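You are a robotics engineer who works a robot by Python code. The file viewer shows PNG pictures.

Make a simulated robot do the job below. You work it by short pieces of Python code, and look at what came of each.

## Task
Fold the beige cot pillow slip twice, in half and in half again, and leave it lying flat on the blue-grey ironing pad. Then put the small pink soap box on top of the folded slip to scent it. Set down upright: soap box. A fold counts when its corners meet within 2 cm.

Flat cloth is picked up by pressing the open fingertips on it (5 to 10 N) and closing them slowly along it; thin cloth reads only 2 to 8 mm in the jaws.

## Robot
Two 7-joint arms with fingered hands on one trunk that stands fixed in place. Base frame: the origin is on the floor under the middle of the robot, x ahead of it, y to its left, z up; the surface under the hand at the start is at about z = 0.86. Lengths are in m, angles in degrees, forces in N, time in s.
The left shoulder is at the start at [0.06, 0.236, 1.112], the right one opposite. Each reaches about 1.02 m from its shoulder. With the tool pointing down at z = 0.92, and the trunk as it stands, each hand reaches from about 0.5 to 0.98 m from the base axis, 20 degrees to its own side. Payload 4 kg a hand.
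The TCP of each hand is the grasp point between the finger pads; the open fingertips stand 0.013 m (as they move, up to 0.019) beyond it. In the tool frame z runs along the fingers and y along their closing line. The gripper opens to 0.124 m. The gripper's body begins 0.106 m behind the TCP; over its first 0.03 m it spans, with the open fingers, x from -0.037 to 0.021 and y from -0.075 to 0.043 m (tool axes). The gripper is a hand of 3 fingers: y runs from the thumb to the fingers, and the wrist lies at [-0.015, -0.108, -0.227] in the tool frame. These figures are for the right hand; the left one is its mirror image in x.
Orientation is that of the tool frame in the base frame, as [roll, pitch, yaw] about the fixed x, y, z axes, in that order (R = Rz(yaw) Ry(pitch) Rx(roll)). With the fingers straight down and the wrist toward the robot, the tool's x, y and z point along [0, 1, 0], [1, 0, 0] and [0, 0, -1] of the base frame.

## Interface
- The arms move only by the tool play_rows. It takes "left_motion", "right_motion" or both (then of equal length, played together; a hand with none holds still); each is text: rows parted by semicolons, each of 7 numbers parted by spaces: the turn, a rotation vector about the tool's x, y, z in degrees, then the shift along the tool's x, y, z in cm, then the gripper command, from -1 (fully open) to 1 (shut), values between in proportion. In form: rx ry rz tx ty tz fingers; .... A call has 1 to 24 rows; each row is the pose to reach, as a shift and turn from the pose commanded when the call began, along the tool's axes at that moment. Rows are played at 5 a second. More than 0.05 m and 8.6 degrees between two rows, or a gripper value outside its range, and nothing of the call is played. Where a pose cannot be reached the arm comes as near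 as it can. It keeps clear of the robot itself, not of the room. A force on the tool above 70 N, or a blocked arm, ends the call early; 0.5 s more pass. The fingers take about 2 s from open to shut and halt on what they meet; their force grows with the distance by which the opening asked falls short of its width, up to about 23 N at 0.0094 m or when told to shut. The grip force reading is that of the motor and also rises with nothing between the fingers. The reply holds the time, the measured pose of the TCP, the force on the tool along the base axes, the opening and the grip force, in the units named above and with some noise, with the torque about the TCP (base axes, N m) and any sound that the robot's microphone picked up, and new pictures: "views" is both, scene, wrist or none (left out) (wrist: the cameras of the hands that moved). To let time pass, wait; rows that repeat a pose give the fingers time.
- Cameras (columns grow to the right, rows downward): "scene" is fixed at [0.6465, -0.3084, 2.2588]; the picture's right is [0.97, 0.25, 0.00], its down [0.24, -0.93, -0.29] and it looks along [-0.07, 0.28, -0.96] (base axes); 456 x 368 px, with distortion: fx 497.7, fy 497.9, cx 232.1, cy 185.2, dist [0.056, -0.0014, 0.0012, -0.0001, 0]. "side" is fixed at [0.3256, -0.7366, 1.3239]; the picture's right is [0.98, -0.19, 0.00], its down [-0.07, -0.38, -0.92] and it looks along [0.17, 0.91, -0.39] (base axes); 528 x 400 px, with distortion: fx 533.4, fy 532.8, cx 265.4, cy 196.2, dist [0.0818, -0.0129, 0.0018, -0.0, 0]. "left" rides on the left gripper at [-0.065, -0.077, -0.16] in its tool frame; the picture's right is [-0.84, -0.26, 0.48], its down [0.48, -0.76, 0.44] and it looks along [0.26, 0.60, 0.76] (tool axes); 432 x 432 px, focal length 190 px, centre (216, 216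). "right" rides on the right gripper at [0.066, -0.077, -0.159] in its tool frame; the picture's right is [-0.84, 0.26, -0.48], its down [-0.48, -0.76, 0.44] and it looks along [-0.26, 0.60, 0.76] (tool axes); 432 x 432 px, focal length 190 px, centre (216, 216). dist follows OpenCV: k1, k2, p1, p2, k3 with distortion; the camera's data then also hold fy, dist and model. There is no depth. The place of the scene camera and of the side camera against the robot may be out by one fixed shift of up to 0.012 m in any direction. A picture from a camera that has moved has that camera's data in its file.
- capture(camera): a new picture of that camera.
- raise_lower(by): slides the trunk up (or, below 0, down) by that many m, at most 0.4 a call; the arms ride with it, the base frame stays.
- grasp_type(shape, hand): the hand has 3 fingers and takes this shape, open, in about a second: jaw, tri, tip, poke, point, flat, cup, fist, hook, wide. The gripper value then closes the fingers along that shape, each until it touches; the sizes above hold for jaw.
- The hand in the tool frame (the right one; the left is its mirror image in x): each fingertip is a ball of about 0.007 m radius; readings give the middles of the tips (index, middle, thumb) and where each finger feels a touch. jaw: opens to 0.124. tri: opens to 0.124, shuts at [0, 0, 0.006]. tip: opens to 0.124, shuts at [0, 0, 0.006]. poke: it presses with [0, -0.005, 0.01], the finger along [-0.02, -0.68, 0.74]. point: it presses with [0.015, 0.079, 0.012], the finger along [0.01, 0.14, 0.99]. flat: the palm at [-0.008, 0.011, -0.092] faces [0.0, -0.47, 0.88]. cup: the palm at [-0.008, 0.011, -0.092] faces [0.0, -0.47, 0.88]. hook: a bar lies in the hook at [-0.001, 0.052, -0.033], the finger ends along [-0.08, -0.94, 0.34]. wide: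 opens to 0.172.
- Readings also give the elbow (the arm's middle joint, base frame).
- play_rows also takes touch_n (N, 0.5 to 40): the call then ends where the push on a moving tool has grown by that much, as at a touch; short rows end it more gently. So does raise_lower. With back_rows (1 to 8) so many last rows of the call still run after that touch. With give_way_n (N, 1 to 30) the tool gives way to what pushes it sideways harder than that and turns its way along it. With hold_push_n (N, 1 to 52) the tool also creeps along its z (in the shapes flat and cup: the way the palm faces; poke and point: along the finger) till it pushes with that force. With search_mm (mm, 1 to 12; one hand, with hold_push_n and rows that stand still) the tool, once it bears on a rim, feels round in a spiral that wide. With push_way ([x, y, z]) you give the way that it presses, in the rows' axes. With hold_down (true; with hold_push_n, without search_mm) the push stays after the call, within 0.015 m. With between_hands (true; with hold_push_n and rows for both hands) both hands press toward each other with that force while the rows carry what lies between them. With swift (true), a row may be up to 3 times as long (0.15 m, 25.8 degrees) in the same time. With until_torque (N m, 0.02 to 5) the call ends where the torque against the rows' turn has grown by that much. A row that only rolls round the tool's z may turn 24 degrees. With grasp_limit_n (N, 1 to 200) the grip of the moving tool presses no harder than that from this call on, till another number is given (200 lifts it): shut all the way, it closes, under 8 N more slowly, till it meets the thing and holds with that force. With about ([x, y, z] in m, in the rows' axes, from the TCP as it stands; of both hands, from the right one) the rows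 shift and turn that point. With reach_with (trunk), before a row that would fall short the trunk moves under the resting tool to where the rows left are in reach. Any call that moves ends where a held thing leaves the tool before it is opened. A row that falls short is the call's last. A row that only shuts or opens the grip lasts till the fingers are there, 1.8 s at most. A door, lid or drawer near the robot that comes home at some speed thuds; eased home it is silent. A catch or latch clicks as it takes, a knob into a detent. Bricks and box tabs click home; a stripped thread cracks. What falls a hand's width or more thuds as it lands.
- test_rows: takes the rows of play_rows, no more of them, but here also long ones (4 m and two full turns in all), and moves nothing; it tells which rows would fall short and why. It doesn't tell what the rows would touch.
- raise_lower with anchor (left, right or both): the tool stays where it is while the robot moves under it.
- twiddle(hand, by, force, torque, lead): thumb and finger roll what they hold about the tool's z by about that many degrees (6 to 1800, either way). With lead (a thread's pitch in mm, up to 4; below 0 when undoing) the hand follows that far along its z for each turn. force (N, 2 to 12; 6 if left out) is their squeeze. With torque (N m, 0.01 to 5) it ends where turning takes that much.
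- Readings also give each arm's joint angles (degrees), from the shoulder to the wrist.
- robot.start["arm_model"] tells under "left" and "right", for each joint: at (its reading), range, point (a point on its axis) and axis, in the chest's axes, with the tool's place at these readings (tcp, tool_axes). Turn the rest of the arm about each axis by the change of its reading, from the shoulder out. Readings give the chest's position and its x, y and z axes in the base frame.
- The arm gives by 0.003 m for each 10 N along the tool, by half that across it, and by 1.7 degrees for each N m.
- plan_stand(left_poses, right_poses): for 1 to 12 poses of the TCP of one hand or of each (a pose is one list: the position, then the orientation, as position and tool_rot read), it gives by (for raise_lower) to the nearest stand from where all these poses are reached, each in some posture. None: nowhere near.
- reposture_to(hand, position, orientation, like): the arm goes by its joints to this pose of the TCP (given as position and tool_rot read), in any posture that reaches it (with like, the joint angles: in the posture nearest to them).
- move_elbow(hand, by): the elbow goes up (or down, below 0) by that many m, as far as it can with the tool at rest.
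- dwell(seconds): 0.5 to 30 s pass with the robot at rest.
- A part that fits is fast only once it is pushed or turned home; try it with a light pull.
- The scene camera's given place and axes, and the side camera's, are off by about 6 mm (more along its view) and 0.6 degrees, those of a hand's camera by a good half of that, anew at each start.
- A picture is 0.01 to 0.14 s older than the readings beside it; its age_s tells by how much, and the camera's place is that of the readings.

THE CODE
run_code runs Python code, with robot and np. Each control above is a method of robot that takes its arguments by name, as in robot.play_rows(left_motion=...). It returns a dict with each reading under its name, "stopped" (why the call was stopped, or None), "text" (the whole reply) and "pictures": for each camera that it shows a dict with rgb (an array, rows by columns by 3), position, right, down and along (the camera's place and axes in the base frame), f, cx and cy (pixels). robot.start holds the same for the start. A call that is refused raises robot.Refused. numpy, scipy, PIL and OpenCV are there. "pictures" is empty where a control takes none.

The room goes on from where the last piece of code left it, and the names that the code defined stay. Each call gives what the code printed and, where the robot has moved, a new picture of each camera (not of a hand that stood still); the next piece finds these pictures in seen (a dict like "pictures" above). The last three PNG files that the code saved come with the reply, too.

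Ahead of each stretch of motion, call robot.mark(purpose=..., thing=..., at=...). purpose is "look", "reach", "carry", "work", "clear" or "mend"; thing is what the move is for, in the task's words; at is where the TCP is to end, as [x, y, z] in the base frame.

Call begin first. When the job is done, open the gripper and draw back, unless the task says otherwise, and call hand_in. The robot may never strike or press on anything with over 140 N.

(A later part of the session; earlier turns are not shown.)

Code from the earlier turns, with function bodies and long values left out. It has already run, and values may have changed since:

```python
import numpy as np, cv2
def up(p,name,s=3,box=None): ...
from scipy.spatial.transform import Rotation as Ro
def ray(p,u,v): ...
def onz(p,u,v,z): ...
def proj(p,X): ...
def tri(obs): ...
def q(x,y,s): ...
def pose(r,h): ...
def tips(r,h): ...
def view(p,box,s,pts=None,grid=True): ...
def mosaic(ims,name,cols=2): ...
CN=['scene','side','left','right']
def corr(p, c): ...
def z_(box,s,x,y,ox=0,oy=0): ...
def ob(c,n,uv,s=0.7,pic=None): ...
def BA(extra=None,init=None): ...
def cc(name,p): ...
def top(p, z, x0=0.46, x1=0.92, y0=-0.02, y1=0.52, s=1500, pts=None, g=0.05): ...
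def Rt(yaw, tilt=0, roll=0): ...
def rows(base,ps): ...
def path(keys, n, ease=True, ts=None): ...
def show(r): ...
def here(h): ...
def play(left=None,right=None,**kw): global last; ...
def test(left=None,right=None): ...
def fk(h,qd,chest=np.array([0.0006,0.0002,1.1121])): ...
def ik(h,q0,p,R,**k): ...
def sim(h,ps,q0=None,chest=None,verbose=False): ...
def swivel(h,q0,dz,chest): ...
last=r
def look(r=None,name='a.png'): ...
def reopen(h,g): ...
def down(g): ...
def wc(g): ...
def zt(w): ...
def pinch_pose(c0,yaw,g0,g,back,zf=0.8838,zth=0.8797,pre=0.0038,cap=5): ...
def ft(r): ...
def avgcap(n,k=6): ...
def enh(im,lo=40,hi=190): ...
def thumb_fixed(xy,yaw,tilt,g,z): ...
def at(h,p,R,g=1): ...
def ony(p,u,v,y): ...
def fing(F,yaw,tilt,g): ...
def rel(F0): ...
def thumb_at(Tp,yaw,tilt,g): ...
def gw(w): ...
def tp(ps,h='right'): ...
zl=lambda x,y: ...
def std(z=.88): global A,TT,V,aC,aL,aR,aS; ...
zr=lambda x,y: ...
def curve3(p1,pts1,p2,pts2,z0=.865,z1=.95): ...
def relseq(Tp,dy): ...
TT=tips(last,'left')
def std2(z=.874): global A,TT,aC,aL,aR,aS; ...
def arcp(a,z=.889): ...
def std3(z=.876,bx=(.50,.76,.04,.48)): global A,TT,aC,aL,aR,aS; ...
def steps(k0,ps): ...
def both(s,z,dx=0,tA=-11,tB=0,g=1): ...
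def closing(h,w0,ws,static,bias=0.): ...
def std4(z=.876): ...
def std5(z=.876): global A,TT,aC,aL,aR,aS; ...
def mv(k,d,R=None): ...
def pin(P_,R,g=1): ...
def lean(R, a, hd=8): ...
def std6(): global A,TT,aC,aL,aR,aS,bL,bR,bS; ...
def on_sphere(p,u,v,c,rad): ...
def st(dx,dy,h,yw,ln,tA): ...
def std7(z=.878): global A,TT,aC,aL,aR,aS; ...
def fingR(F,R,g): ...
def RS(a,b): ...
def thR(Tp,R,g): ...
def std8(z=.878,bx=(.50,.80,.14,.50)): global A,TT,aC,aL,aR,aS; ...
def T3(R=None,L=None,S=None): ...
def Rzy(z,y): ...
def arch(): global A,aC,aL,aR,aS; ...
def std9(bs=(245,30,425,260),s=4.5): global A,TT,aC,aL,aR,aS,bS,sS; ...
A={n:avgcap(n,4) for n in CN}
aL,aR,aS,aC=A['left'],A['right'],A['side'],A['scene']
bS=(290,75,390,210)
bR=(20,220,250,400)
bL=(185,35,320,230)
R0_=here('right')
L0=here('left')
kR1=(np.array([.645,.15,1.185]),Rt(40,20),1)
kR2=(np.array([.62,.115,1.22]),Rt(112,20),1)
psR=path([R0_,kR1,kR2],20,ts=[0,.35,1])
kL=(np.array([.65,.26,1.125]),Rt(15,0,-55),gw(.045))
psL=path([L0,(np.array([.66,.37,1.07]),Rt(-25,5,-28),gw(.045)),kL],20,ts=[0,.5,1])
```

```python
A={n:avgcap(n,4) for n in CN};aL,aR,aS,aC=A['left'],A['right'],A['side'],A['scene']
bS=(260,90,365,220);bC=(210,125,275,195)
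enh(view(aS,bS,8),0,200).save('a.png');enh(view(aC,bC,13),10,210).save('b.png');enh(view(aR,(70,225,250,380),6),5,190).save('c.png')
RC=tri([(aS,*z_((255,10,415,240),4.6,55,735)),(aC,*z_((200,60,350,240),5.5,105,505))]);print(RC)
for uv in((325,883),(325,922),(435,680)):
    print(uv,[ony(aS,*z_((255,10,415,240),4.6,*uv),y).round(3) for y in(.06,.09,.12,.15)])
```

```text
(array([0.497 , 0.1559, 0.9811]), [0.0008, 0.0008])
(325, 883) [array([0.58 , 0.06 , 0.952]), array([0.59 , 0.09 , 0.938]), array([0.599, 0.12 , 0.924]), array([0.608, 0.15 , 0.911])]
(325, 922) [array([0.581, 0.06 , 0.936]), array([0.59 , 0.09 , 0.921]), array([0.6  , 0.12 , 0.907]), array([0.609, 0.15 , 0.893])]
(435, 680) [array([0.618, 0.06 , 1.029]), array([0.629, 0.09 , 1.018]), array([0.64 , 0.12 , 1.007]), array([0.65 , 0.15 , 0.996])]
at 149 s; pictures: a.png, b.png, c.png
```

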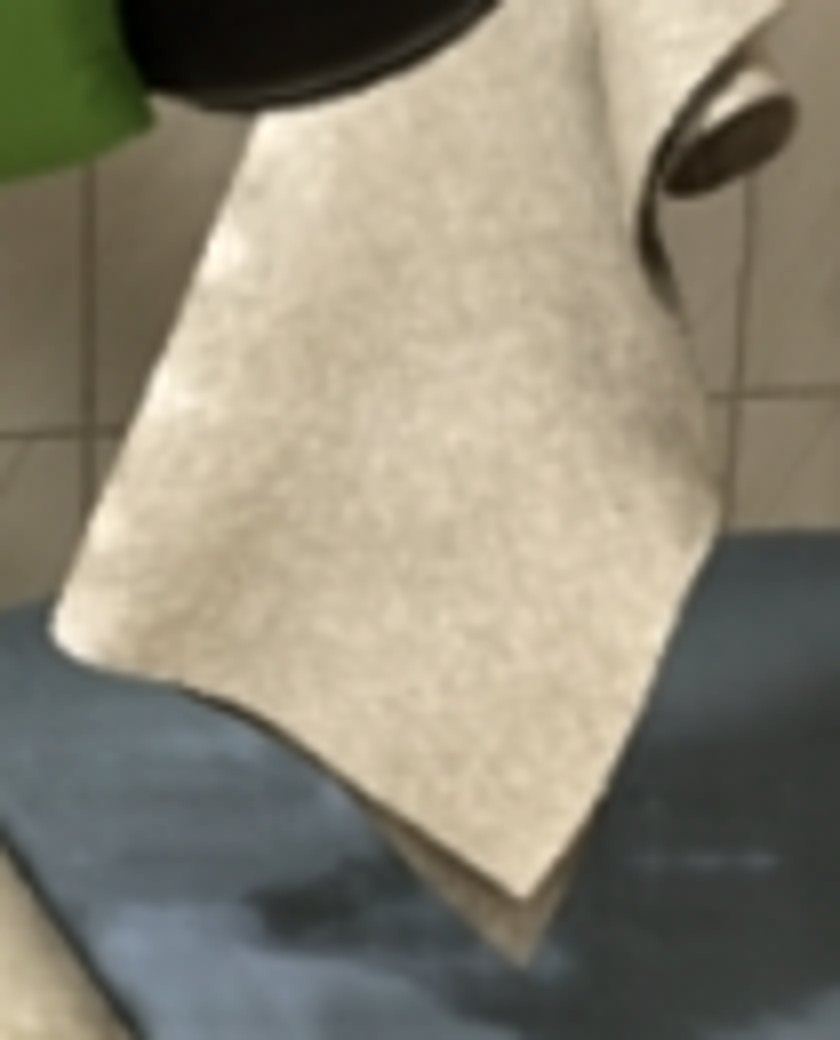

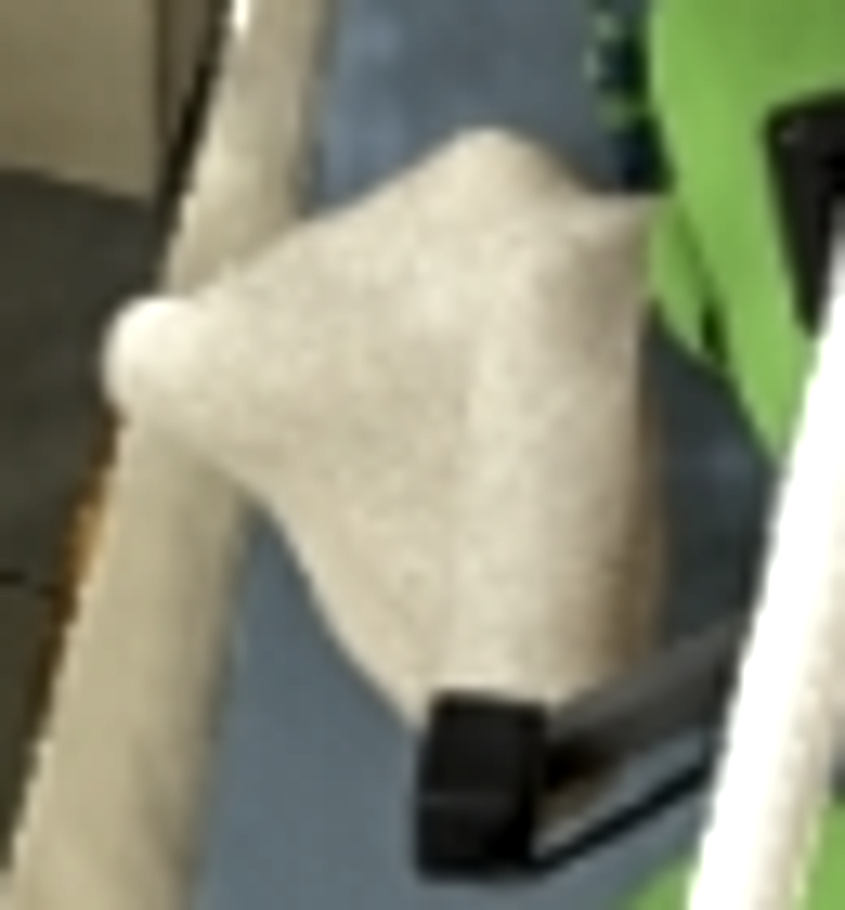

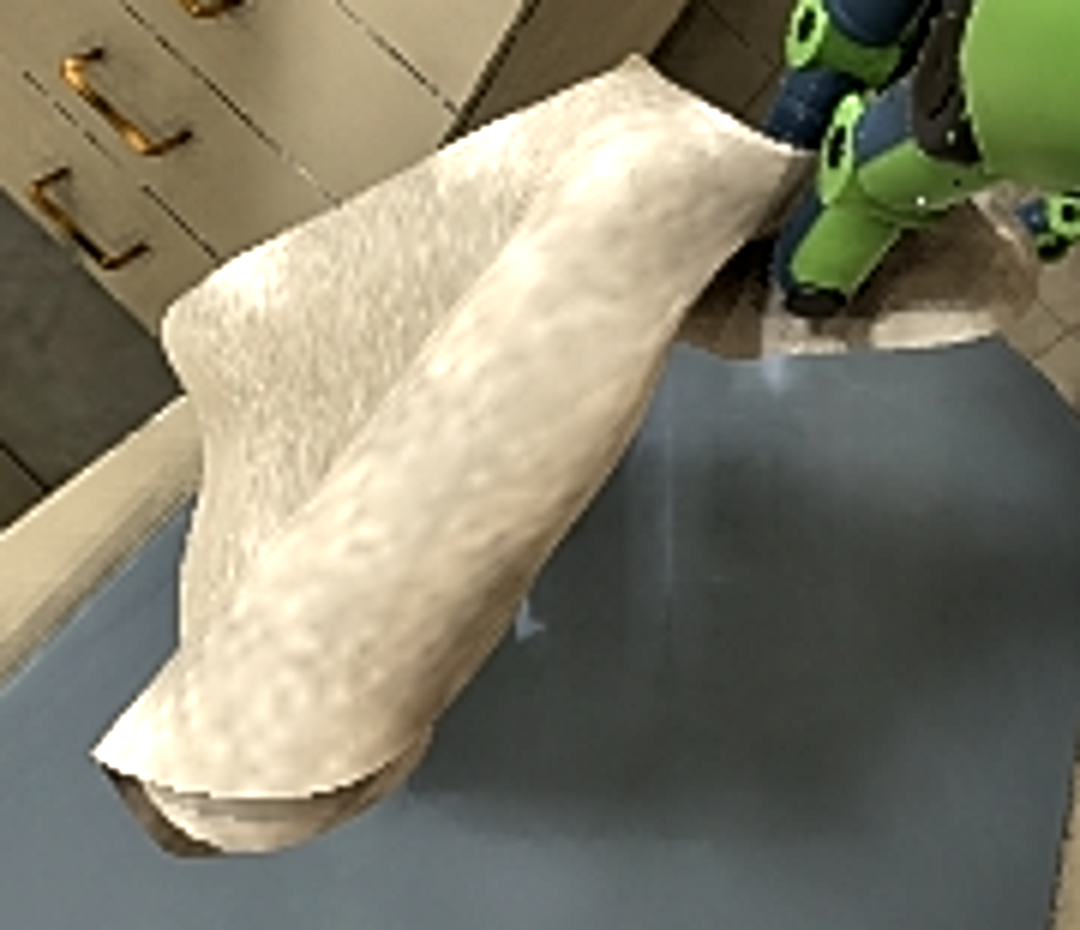

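```python
for t,yw,ro in((45,0,20),(40,12,14),(32,10,15)):
    gL=(np.array([.476,.245,.866]),Rt(-yw,t,-ro),gw(.05));gR=(np.array([.476,.13,.866]),Rt(yw,t,ro),gw(.05))
    print(t,yw,ro)
    wL=(np.array([.46,.34,.99]),Rt(-yw,t-10,-ro),gw(.05))
    mR=(np.array([.69,.22,.96]),Rt(81,15),1);nR=(np.array([.55,.12,1.0]),Rt(35,25,ro),gw(.05))
    test(left=[wL,wL,wL,gL],right=[(np.array([.49,.12,1.15]),Rt(81,20),1),mR,nR,gR])
    o=sim('left',path([here('left'),wL,gL],20));print(np.round(o[-1][0]),o[-1][1].round(2),o[-1][2].round(2))
    o=sim('right',path([here('right'),(np.array([.49,.12,1.15]),Rt(81,20),1),mR,nR,gR],40));print(np.round(o[-1][0]),o[-1][1].round(2),o[-1][2].round(2))
    print((gL[0]+gL[1]@[-.065,-.077,-.16]).round(3),(gR[0]+gR[1]@[.066,-.077,-.159]).round(3))
print(robot.plan_stand(left_poses=[list(gL[0])+list(Ro.from_matrix(gL[1]).as_euler('xyz',degrees=True))],right_poses=[list(gR[0])+list(Ro.from_matrix(gR[1]).as_euler('xyz',degrees=True))])['text'])
```

```text
45 0 20
left hand would fall short: row 1, 2, 3, 4 (row 1: joint 4 at its end (1 is at the shoulder); short by 0.03 m and 6.0 degrees; the last pose is in reach with the trunk moved by 0.05 m; with reach_with the robot looks for a place from which the rows are in reach)
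left fingertips at the last pose, as now bent (base frame): [[0.492, 0.236, 0.878], [0.496, 0.252, 0.874], [0.464, 0.243, 0.842]]
right fingertips at the last pose, as now bent (base frame): [[0.482, 0.14, 0.87], [0.489, 0.125, 0.867], [0.477, 0.131, 0.856]]
[   4.   56.  -32.  150.  -41. -112.    2.] [0.41 0.35 1.28] [0.25 0.34 0.94]
[ -30.   72.   13.  133.   24. -106.   -7.] [ 0.39 -0.08  1.26] [0.25 0.04 0.94]
[0.3   0.239 0.934] [0.3   0.138 0.933]
40 12 14
left hand would fall short: row 4 (row 4: joint 4 at its end (1 is at the shoulder); short by 0.128 m and 9.0 degrees; the last pose is in reach with the trunk moved by 0.05 m; with reach_with the robot looks for a place from which the rows are in reach)
left fingertips at the last pose, as now bent (base frame): [[0.491, 0.233, 0.876], [0.497, 0.248, 0.873], [0.462, 0.246, 0.843]]
right fingertips at the last pose, as now bent (base frame): [[0.481, 0.141, 0.868], [0.489, 0.128, 0.866], [0.476, 0.13, 0.856]]
[  2.  50. -37. 148. -49. -99.   1.] [0.38 0.35 1.32] [0.27 0.36 0.96]
[-36.  65.   4. 136.  20. -92.  -5.] [ 0.36 -0.07  1.31] [0.27 0.02 0.96]
[0.306 0.256 0.947] [0.306 0.12  0.947]
32 10 15
left hand would fall short: row 4 (row 4: joint 4 at its end (1 is at the shoulder); short by 0.108 m and 7.0 degrees; the last pose is in reach with the trunk moved by 0.05 m; with reach_with the robot looks for a place from which the rows are in reach)
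left fingertips at the last pose, as now bent (base frame): [[0.493, 0.233, 0.873], [0.498, 0.249, 0.869], [0.459, 0.246, 0.845]]
right fingertips at the last pose, as now bent (base frame): [[0.482, 0.141, 0.867], [0.489, 0.127, 0.864], [0.475, 0.13, 0.856]]
[ -5.  45. -40. 149. -46. -87.   9.] [0.37 0.32 1.36] [0.29 0.35 0.99]
[-36.  60.   5. 136.  24. -80.  -4.] [ 0.35 -0.09  1.34] [0.29 0.02 0.99]
[0.319 0.251 0.971] [0.319 0.125 0.97 ]
by: 0.1
at 149 s; pictures: scene, side
```

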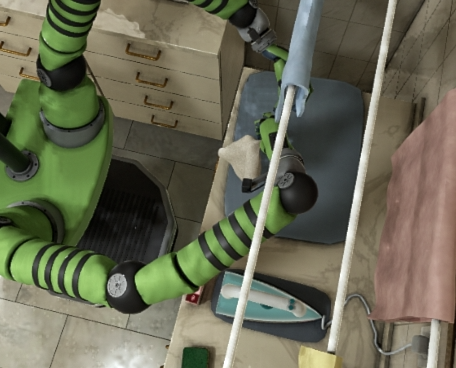

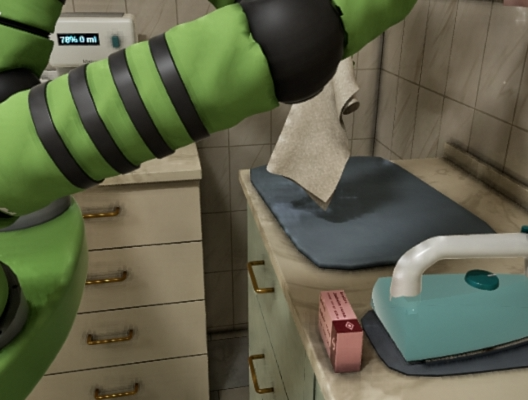

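```python
R0_=here('right');L0=here('left')
k1=(np.array([.525,.118,1.212]),Rt(88,18),1)
k2=(np.array([.495,.12,1.15]),Rt(81,15),1)
k3=(np.array([.53,.138,1.105]),Rt(81,13),1)
k4=(np.array([.595,.17,1.05]),Rt(79,10),1)
k5=(np.array([.66,.20,.985]),Rt(75,6),1)
psR=path([R0_,k1,k2,k3,k4,k5],24)
wL=(np.array([.555,.40,.975]),Rt(-22,22,-20),gw(.045))
psL=path([L0,(np.array([.61,.35,1.07]),Rt(0,10,-40),gw(.045)),wL],12)+[wL]*12
print(steps(R0_,psR),steps(L0,psL));test(left=psL,right=psR)
for h,ps in(('right',psR),('left',psL)):
    o=sim(h,ps)
    for i in(5,11,17,23):print(h,np.round(o[i][0]),o[i][1].round(2),o[i][2].round(2))
```

```text
(np.float64(0.0252), np.float64(4.7)) (np.float64(0.0243), np.float64(6.0))
every row is in reach
left fingertips at the last pose, as now bent (base frame): [[0.571, 0.383, 0.98], [0.579, 0.397, 0.974], [0.537, 0.404, 0.958]]
right fingertips at the last pose, as now bent (base frame): [[0.654, 0.211, 0.98], [0.67, 0.21, 0.979], [0.661, 0.196, 0.976]]
right [ 17.  53.  79.  89. -32.  51. -35.] [ 0.38 -0.37  1.31] [ 0.56 -0.06  1.4 ]
right [ 15.  46.  65. 105. -39.  32. -19.] [ 0.36 -0.37  1.35] [ 0.51 -0.03  1.31]
right [  3.  59.  54.  87. -45.  35. -21.] [ 0.41 -0.29  1.29] [0.59 0.03 1.24]
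right [ -3.  67.  49.  74. -47.  38. -22.] [ 0.43 -0.24  1.25] [0.64 0.07 1.2 ]
left [-14.  23. -52. 110. -98. -57.  98.] [0.24 0.35 1.45] [0.47 0.51 1.21]
left [ -1.  29. -50. 115. -95. -68.  57.] [0.27 0.37 1.42] [0.42 0.55 1.13]
left [ -1.  29. -50. 115. -95. -68.  57.] [0.27 0.37 1.42] [0.42 0.55 1.13]
left [ -1.  29. -50. 115. -95. -68.  57.] [0.27 0.37 1.42] [0.42 0.55 1.13]
at 149 s; pictures: scene, side
```

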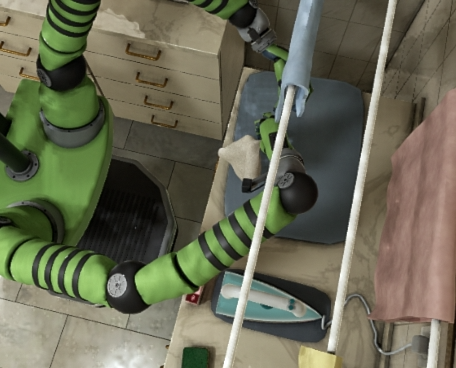

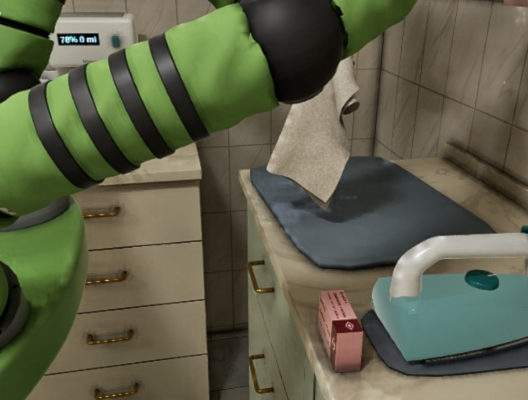

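```python
k1=(np.array([.515,.118,1.214]),Rt(86,18),1)
k2=(np.array([.485,.12,1.175]),Rt(81,16),1)
psR=path([R0_,k1,k2],12)
robot.mark(purpose='mend',thing='pillow slip',at=list(map(float,k5[0])))
r=play(left=psL[:12],right=psR)
std9((170,40,350,290),4)
enh(view(aC,(170,90,320,240),6.5),10,200).save('c.png')
```

```text
t 151.6 stopped None
left [0.5537, 0.3984, 0.9748] [156.5, 18.5, 60.0] F [0.7, -0.8, 0.3] w 0.0297 gf 0.0 
    tips [[-0.0083, 0.022, 0.0053], [0.0094, 0.0226, 0.005], [-0.0005, -0.023, 0.0077]] q [-1.5, 28.3, -49.7, 115.1, -95.0, -67.6, 56.2] elb [0.2716, 0.3738, 1.4202]
right [0.4844, 0.1197, 1.1757] [164.3, -0.4, 171.2] F [0.1, 0.1, 0.3] w 0.0003 gf 23.3 
    tips [[0.008, 0.0068, 0.0046], [-0.0076, 0.0104, 0.0059], [-0.0036, -0.0059, 0.0069]] q [20.1, 40.7, 73.9, 107.3, -35.2, 33.9, -18.2] elb [0.3241, -0.3884, 1.37]
[[0.5697 0.3815 0.9811]
 [0.5785 0.396  0.976 ]
 [0.5353 0.4025 0.9596]
 [0.4777 0.1286 1.1732]
 [0.4937 0.13   1.1728]
 [0.4873 0.1154 1.1674]]
at 154 s; pictures: scene, right, left, side, a.png, b.png, c.png
```

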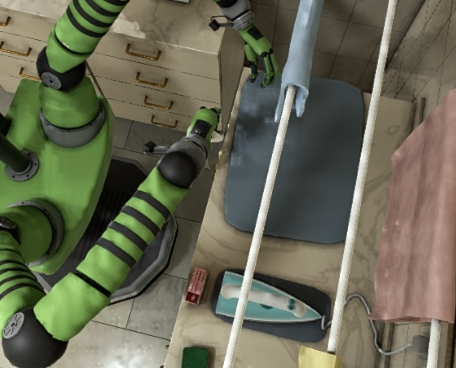

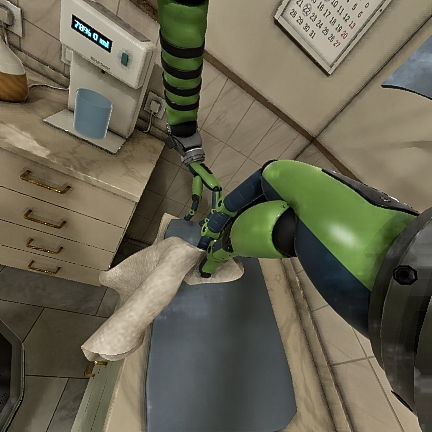

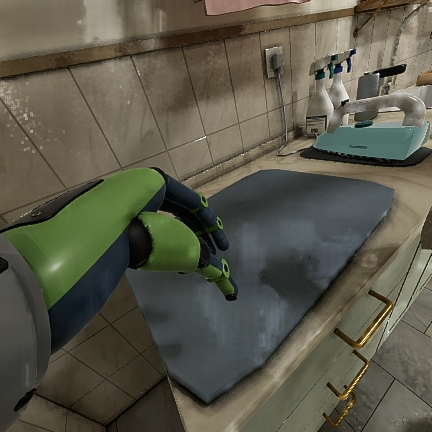

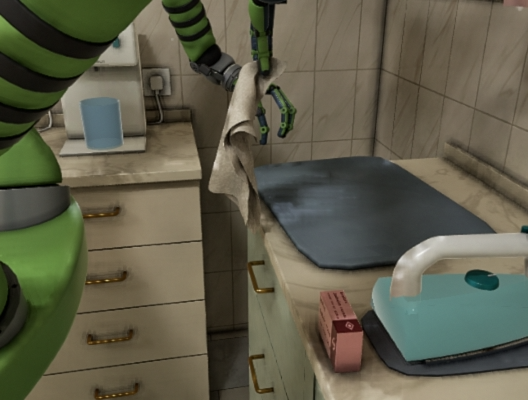

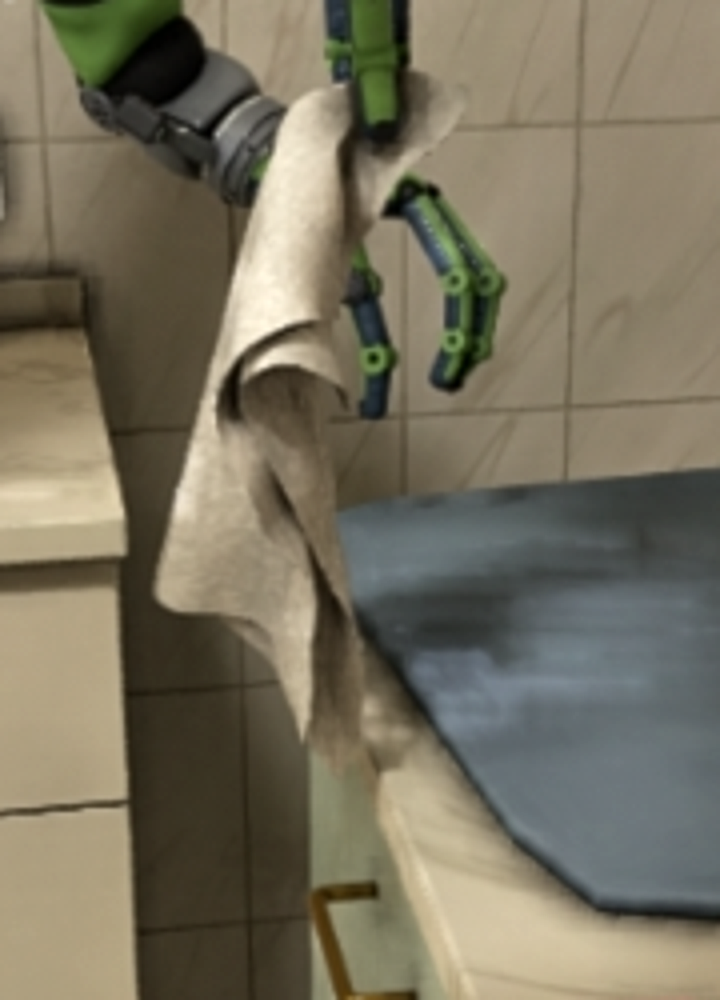

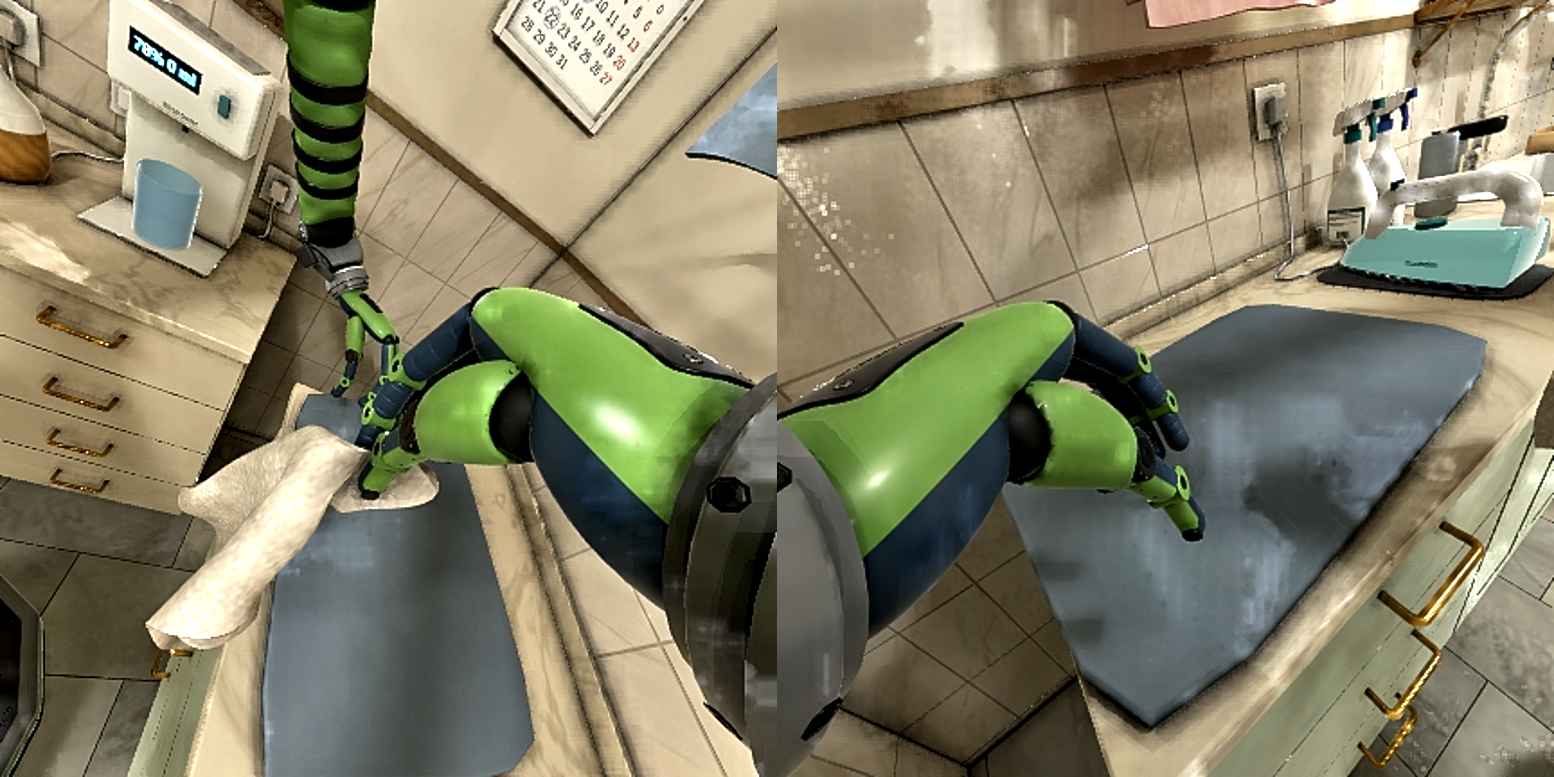

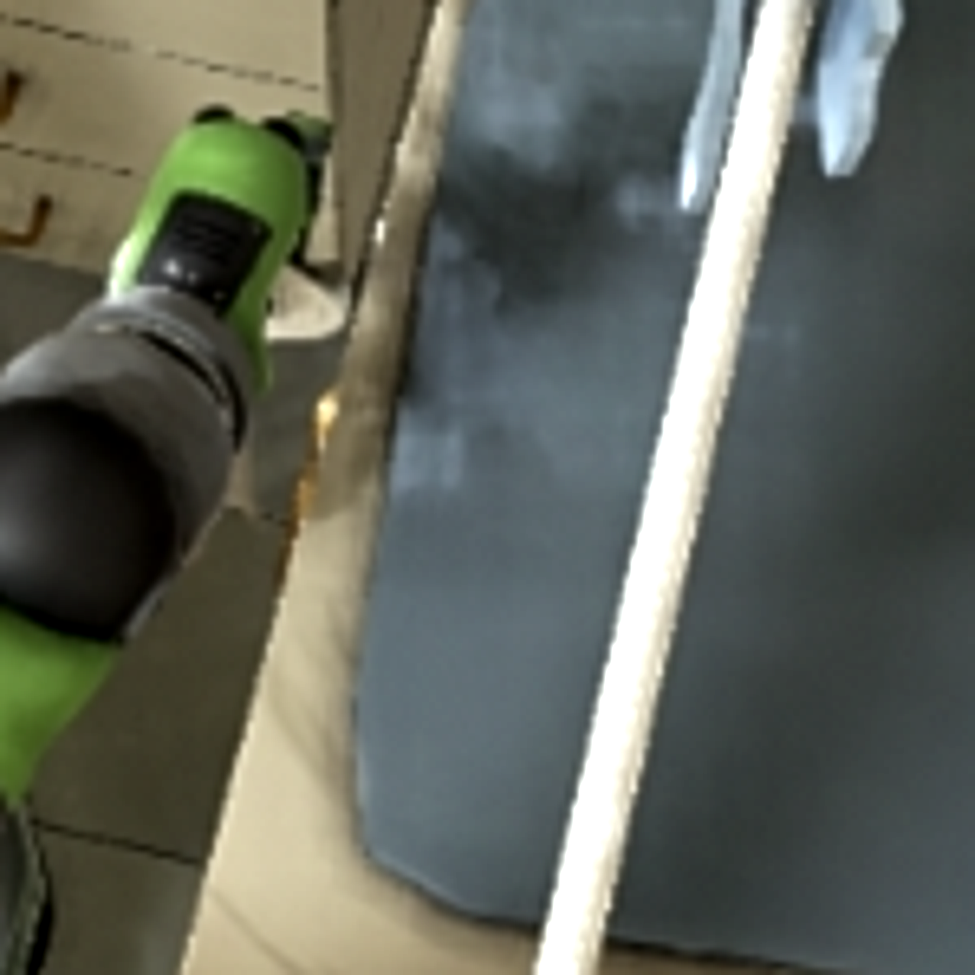

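```python
R0_=here('right')
k2=(np.array([.492,.123,1.135]),Rt(81,15),1)
k3=(np.array([.53,.14,1.10]),Rt(81,13),1)
k4=(np.array([.59,.17,1.045]),Rt(79,10),1)
k5=(np.array([.65,.197,.98]),Rt(75,6),1)
psR=path([R0_,k2,k3,k4,k5],18)
r=play(right=psR)
def std10(z=.87,bx=(.42,.76,.04,.40),bs=(235,130,395,250)):
    global A,aL,aR,aS,aC,TT,bS
    A={n:avgcap(n,3) for n in CN};aL,aR,aS,aC=A['left'],A['right'],A['side'],A['scene']
    TT=np.vstack([tips(last,'left'),tips(last,'right')]);print(TT);bS=bs
    enh(view(aS,bs,7),0,200).save('a.png')
    mosaic([enh(view(aR,(0,130,300,432),2.5),10,170),enh(view(aL,(132,130,432,432),2.5),10,190)],'b.png')
    enh(top(aC,z,*bx,2800,list(TT),.02),10,200).save('c.png')
std10()
```

```text
t 157.6 stopped None
left [0.5539, 0.3986, 0.9749] [156.7, 18.6, 59.9] F [0.6, 0.7, -0.2] w 0.0297 gf 0.0 
    tips [[-0.0083, 0.022, 0.0053], [0.0094, 0.0226, 0.005], [-0.0005, -0.023, 0.0077]] q [-1.7, 28.1, -49.8, 115.1, -95.1, -67.5, 56.4] elb [0.2701, 0.3727, 1.4217]
right [0.6508, 0.1986, 0.9799] [174.2, 0.0, 165.1] F [-0.2, 0.0, -0.1] w 0.0003 gf 23.0 
    tips [[0.008, 0.0068, 0.0046], [-0.0076, 0.0104, 0.0059], [-0.0036, -0.0059, 0.0069]] q [-2.2, 65.3, 48.1, 77.4, -48.0, 36.0, -20.1] elb [0.4286, -0.2433, 1.2607]
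[[0.5699 0.3817 0.9812]
 [0.5787 0.3961 0.976 ]
 [0.5354 0.4028 0.9597]
 [0.6449 0.2076 0.976 ]
 [0.661  0.2072 0.9751]
 [0.6529 0.1927 0.9724]]
at 158 s; pictures: scene, right, side, a.png, b.png, c.png
```

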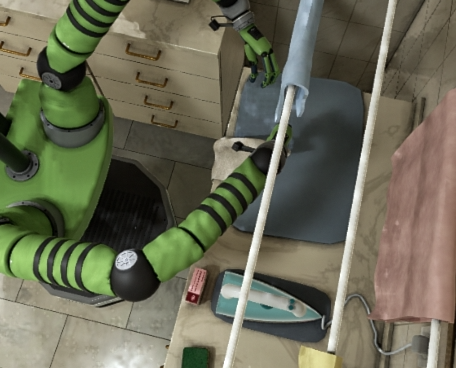

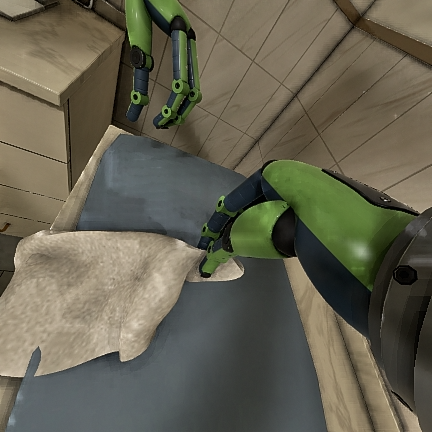

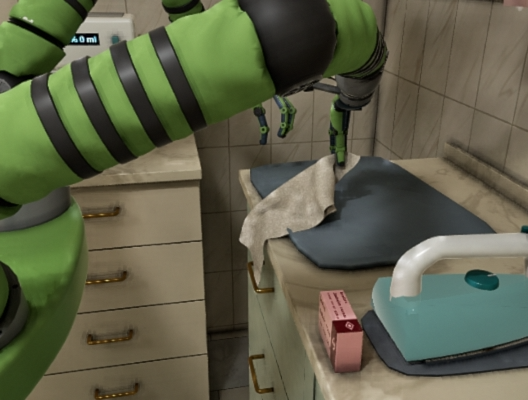

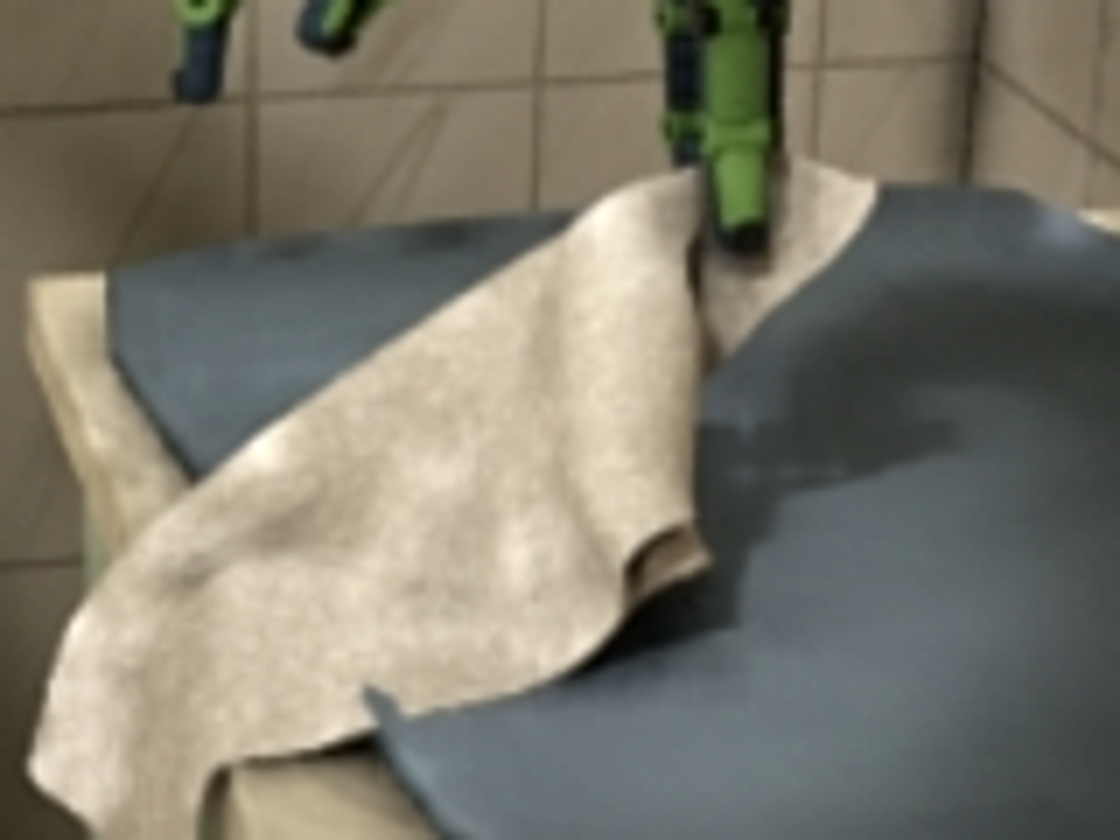

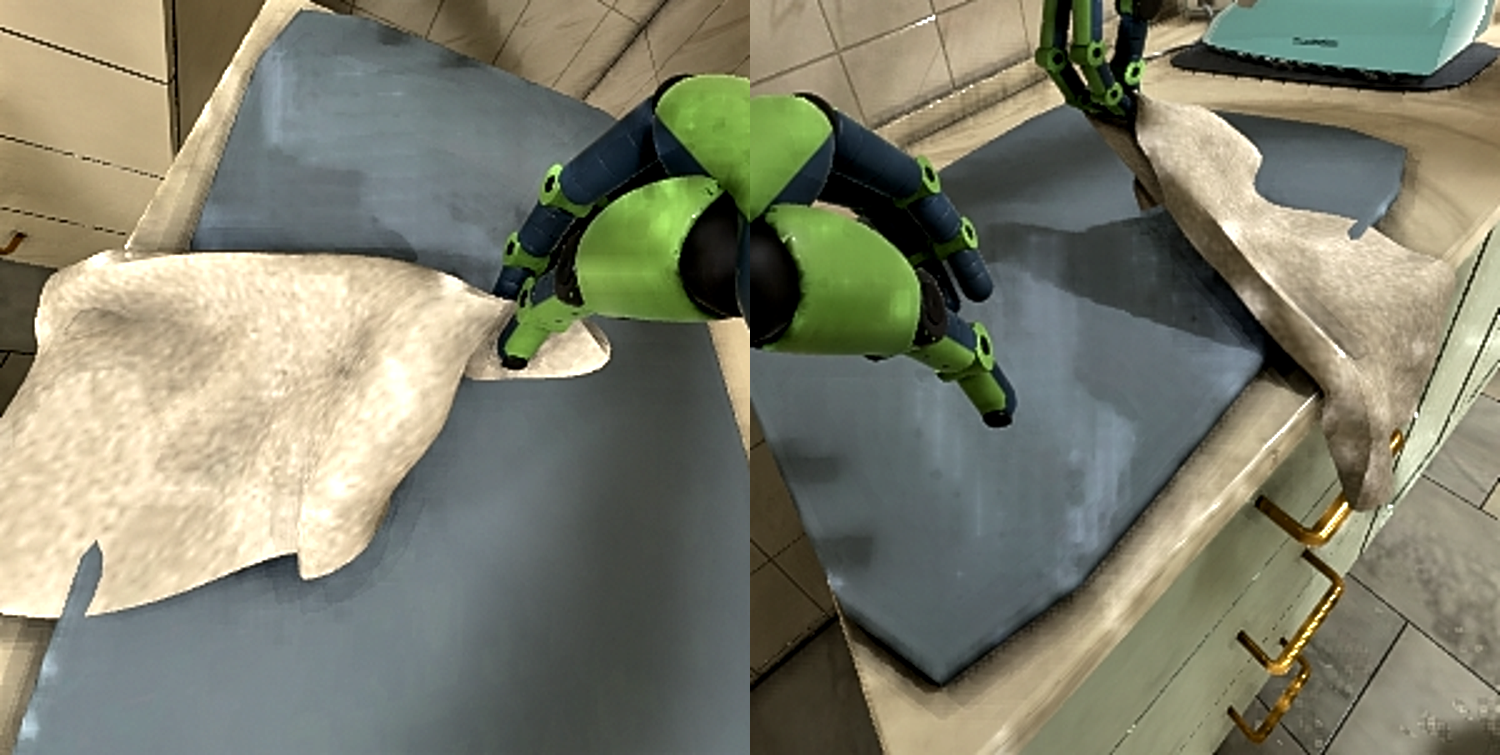

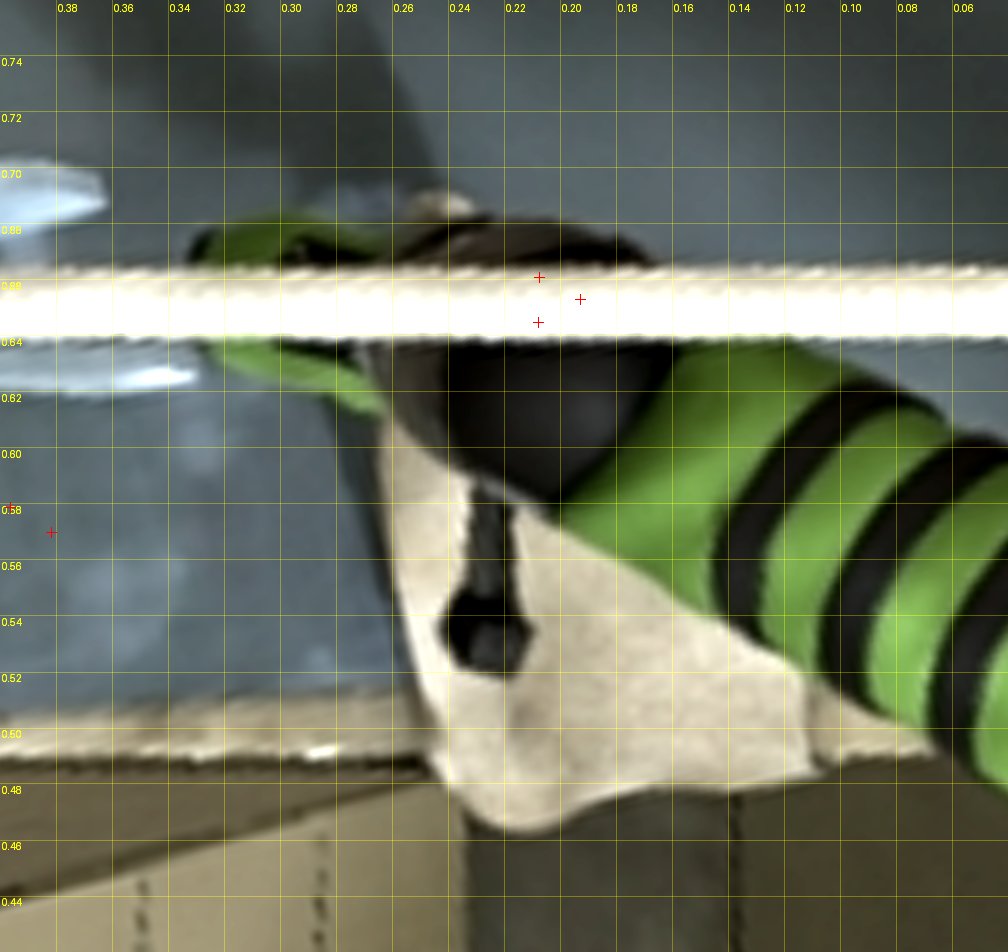

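```python
std10()
enh(view(aS,(130,0,528,400),2.4),0,200).save('a.png')
```

```text
[[0.5699 0.3817 0.9812]
 [0.5787 0.3961 0.976 ]
 [0.5354 0.4028 0.9597]
 [0.6449 0.2076 0.976 ]
 [0.661  0.2072 0.9751]
 [0.6529 0.1927 0.9724]]
at 158 s; pictures: b.png, c.png, a.png
```

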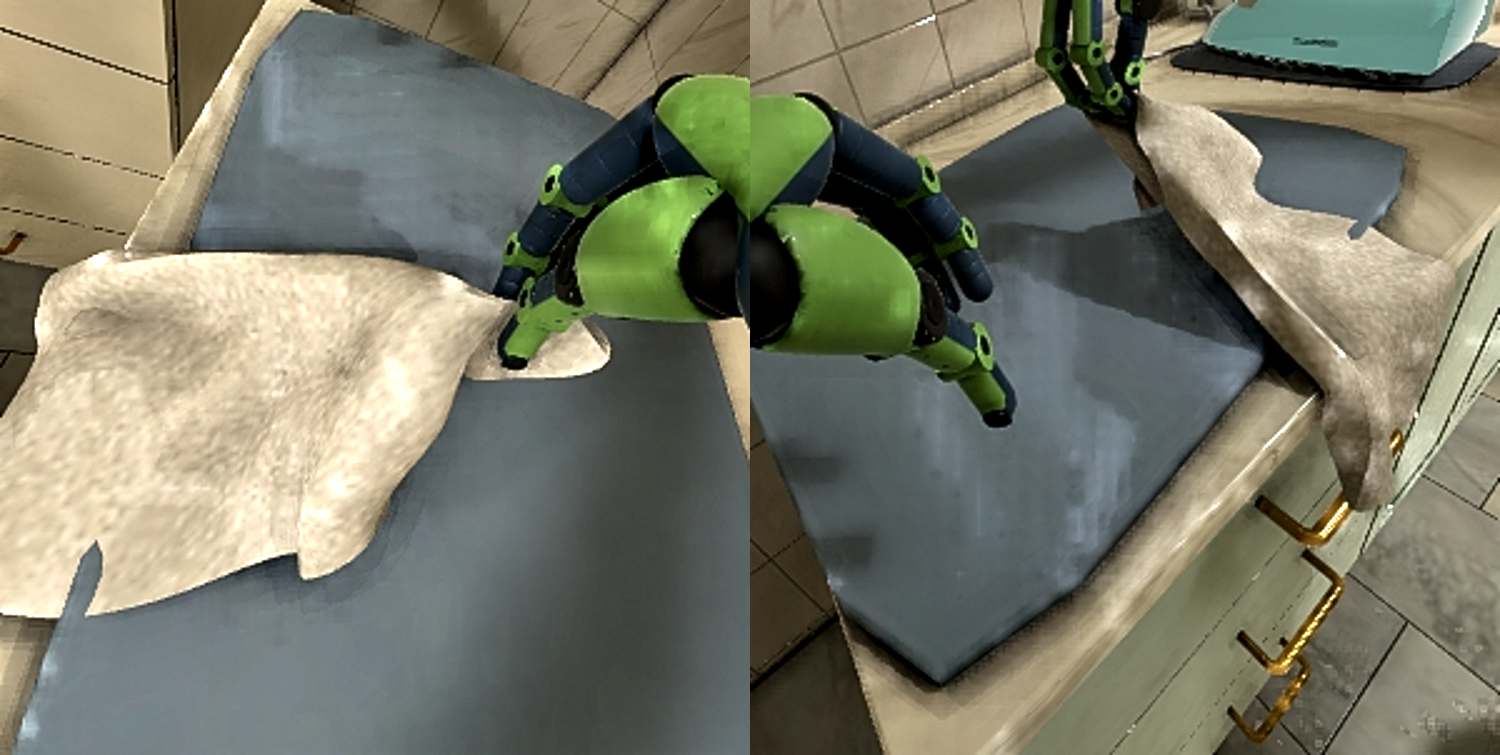

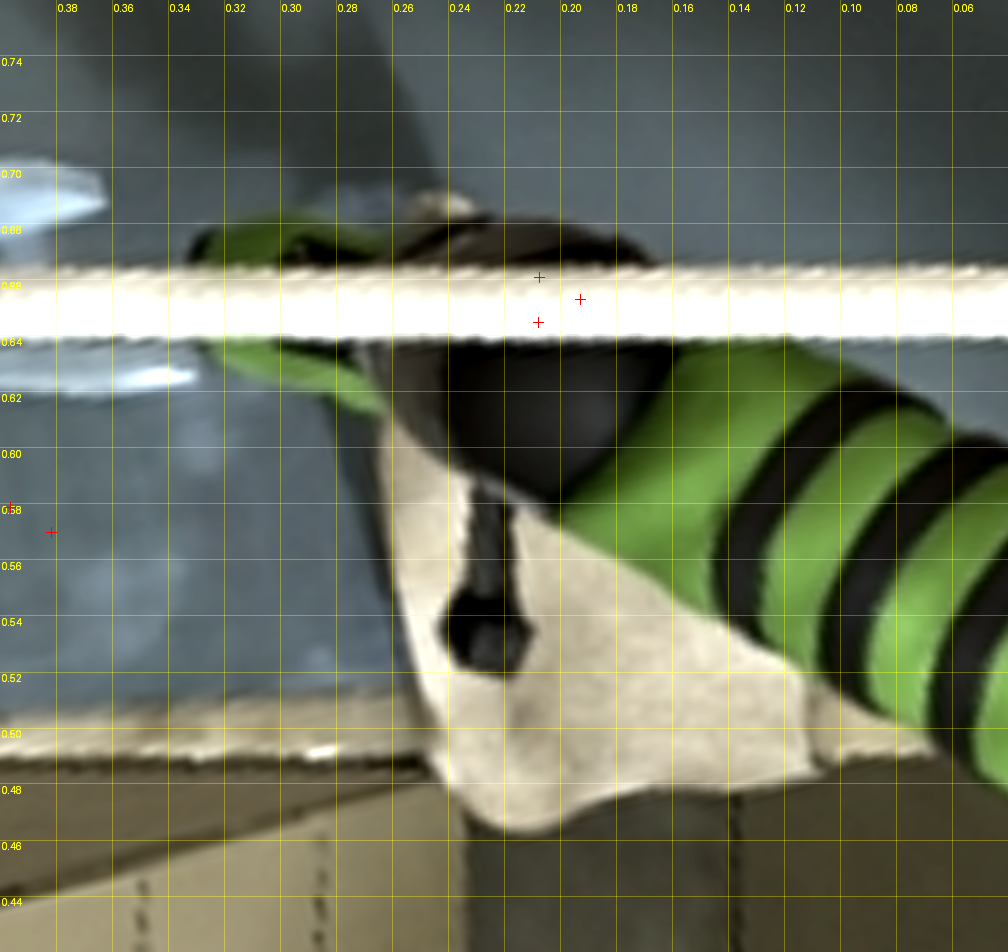

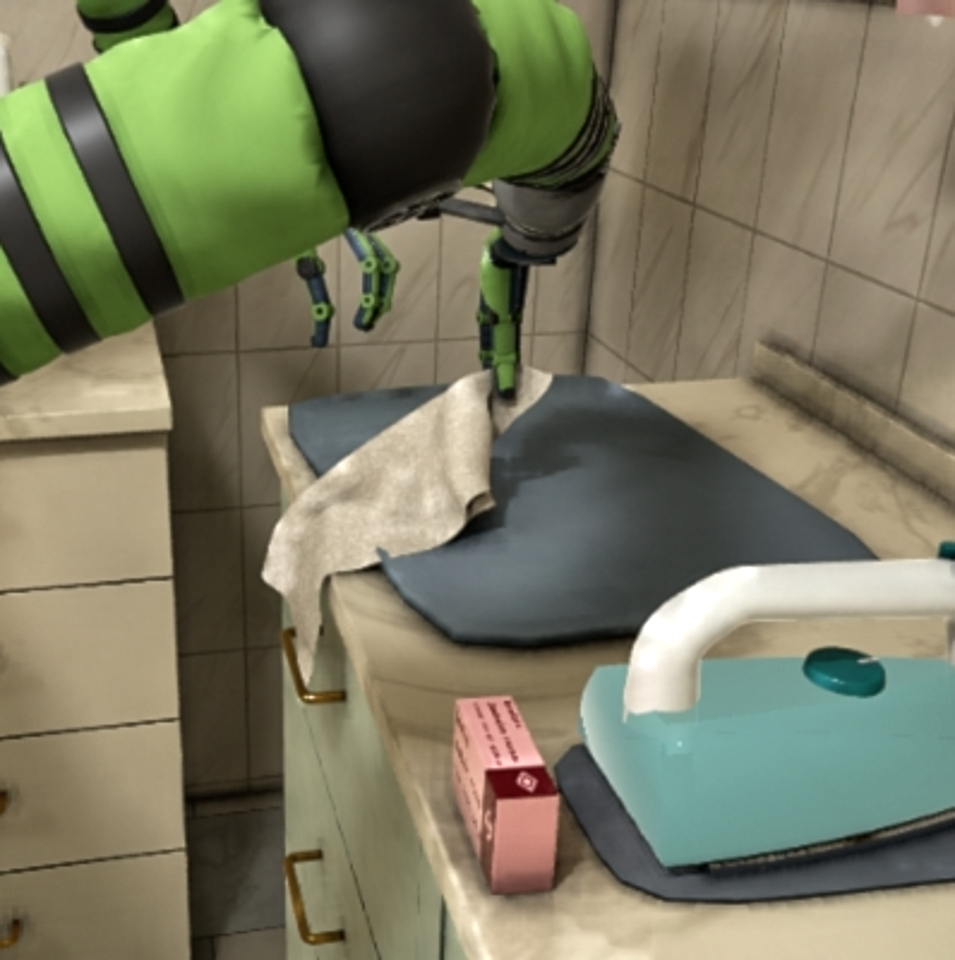

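```python
k0=here('right');k1=(np.array([.705,.222,.957]),Rt(75,6),1)
ps=path([k0,k1],8);print(steps(k0,ps));test(right=ps)
robot.mark(purpose='mend',thing='pillow slip',at=[.705,.222,.957])
r=play(right=ps)
std10()
enh(view(aS,(220,130,400,310),5.5),0,200).save('a.png')
```

```text
(np.float64(0.0107), np.float64(0.0))
every row is in reach
right fingertips at the last pose, as now bent (base frame): [[0.698, 0.232, 0.952], [0.715, 0.232, 0.951], [0.706, 0.218, 0.948]]
t 160.1 stopped None
left [0.554, 0.3985, 0.9749] [156.7, 18.6, 59.9] F [-0.9, -0.4, 0.0] w 0.0297 gf 0.0 
    tips [[-0.0083, 0.022, 0.0053], [0.0094, 0.0226, 0.005], [-0.0005, -0.023, 0.0077]] q [-1.7, 28.0, -49.8, 115.2, -95.1, -67.5, 56.4] elb [0.2701, 0.3727, 1.4217]
right [0.7054, 0.2224, 0.9557] [174.2, 0.0, 165.1] F [0.0, -0.5, -0.5] w 0.0003 gf 23.3 
    tips [[0.008, 0.0068, 0.0046], [-0.0076, 0.0104, 0.0059], [-0.0036, -0.0059, 0.0069]] q [-6.3, 74.9, 49.2, 59.8, -46.3, 42.2, -29.1] elb [0.4452, -0.194, 1.2094]
[[0.57   0.3816 0.9812]
 [0.5788 0.396  0.976 ]
 [0.5355 0.4027 0.9597]
 [0.6995 0.2314 0.9518]
 [0.7156 0.231  0.9509]
 [0.7075 0.2165 0.9482]]
at 160 s; pictures: scene, right, side, b.png, c.png, a.png
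```

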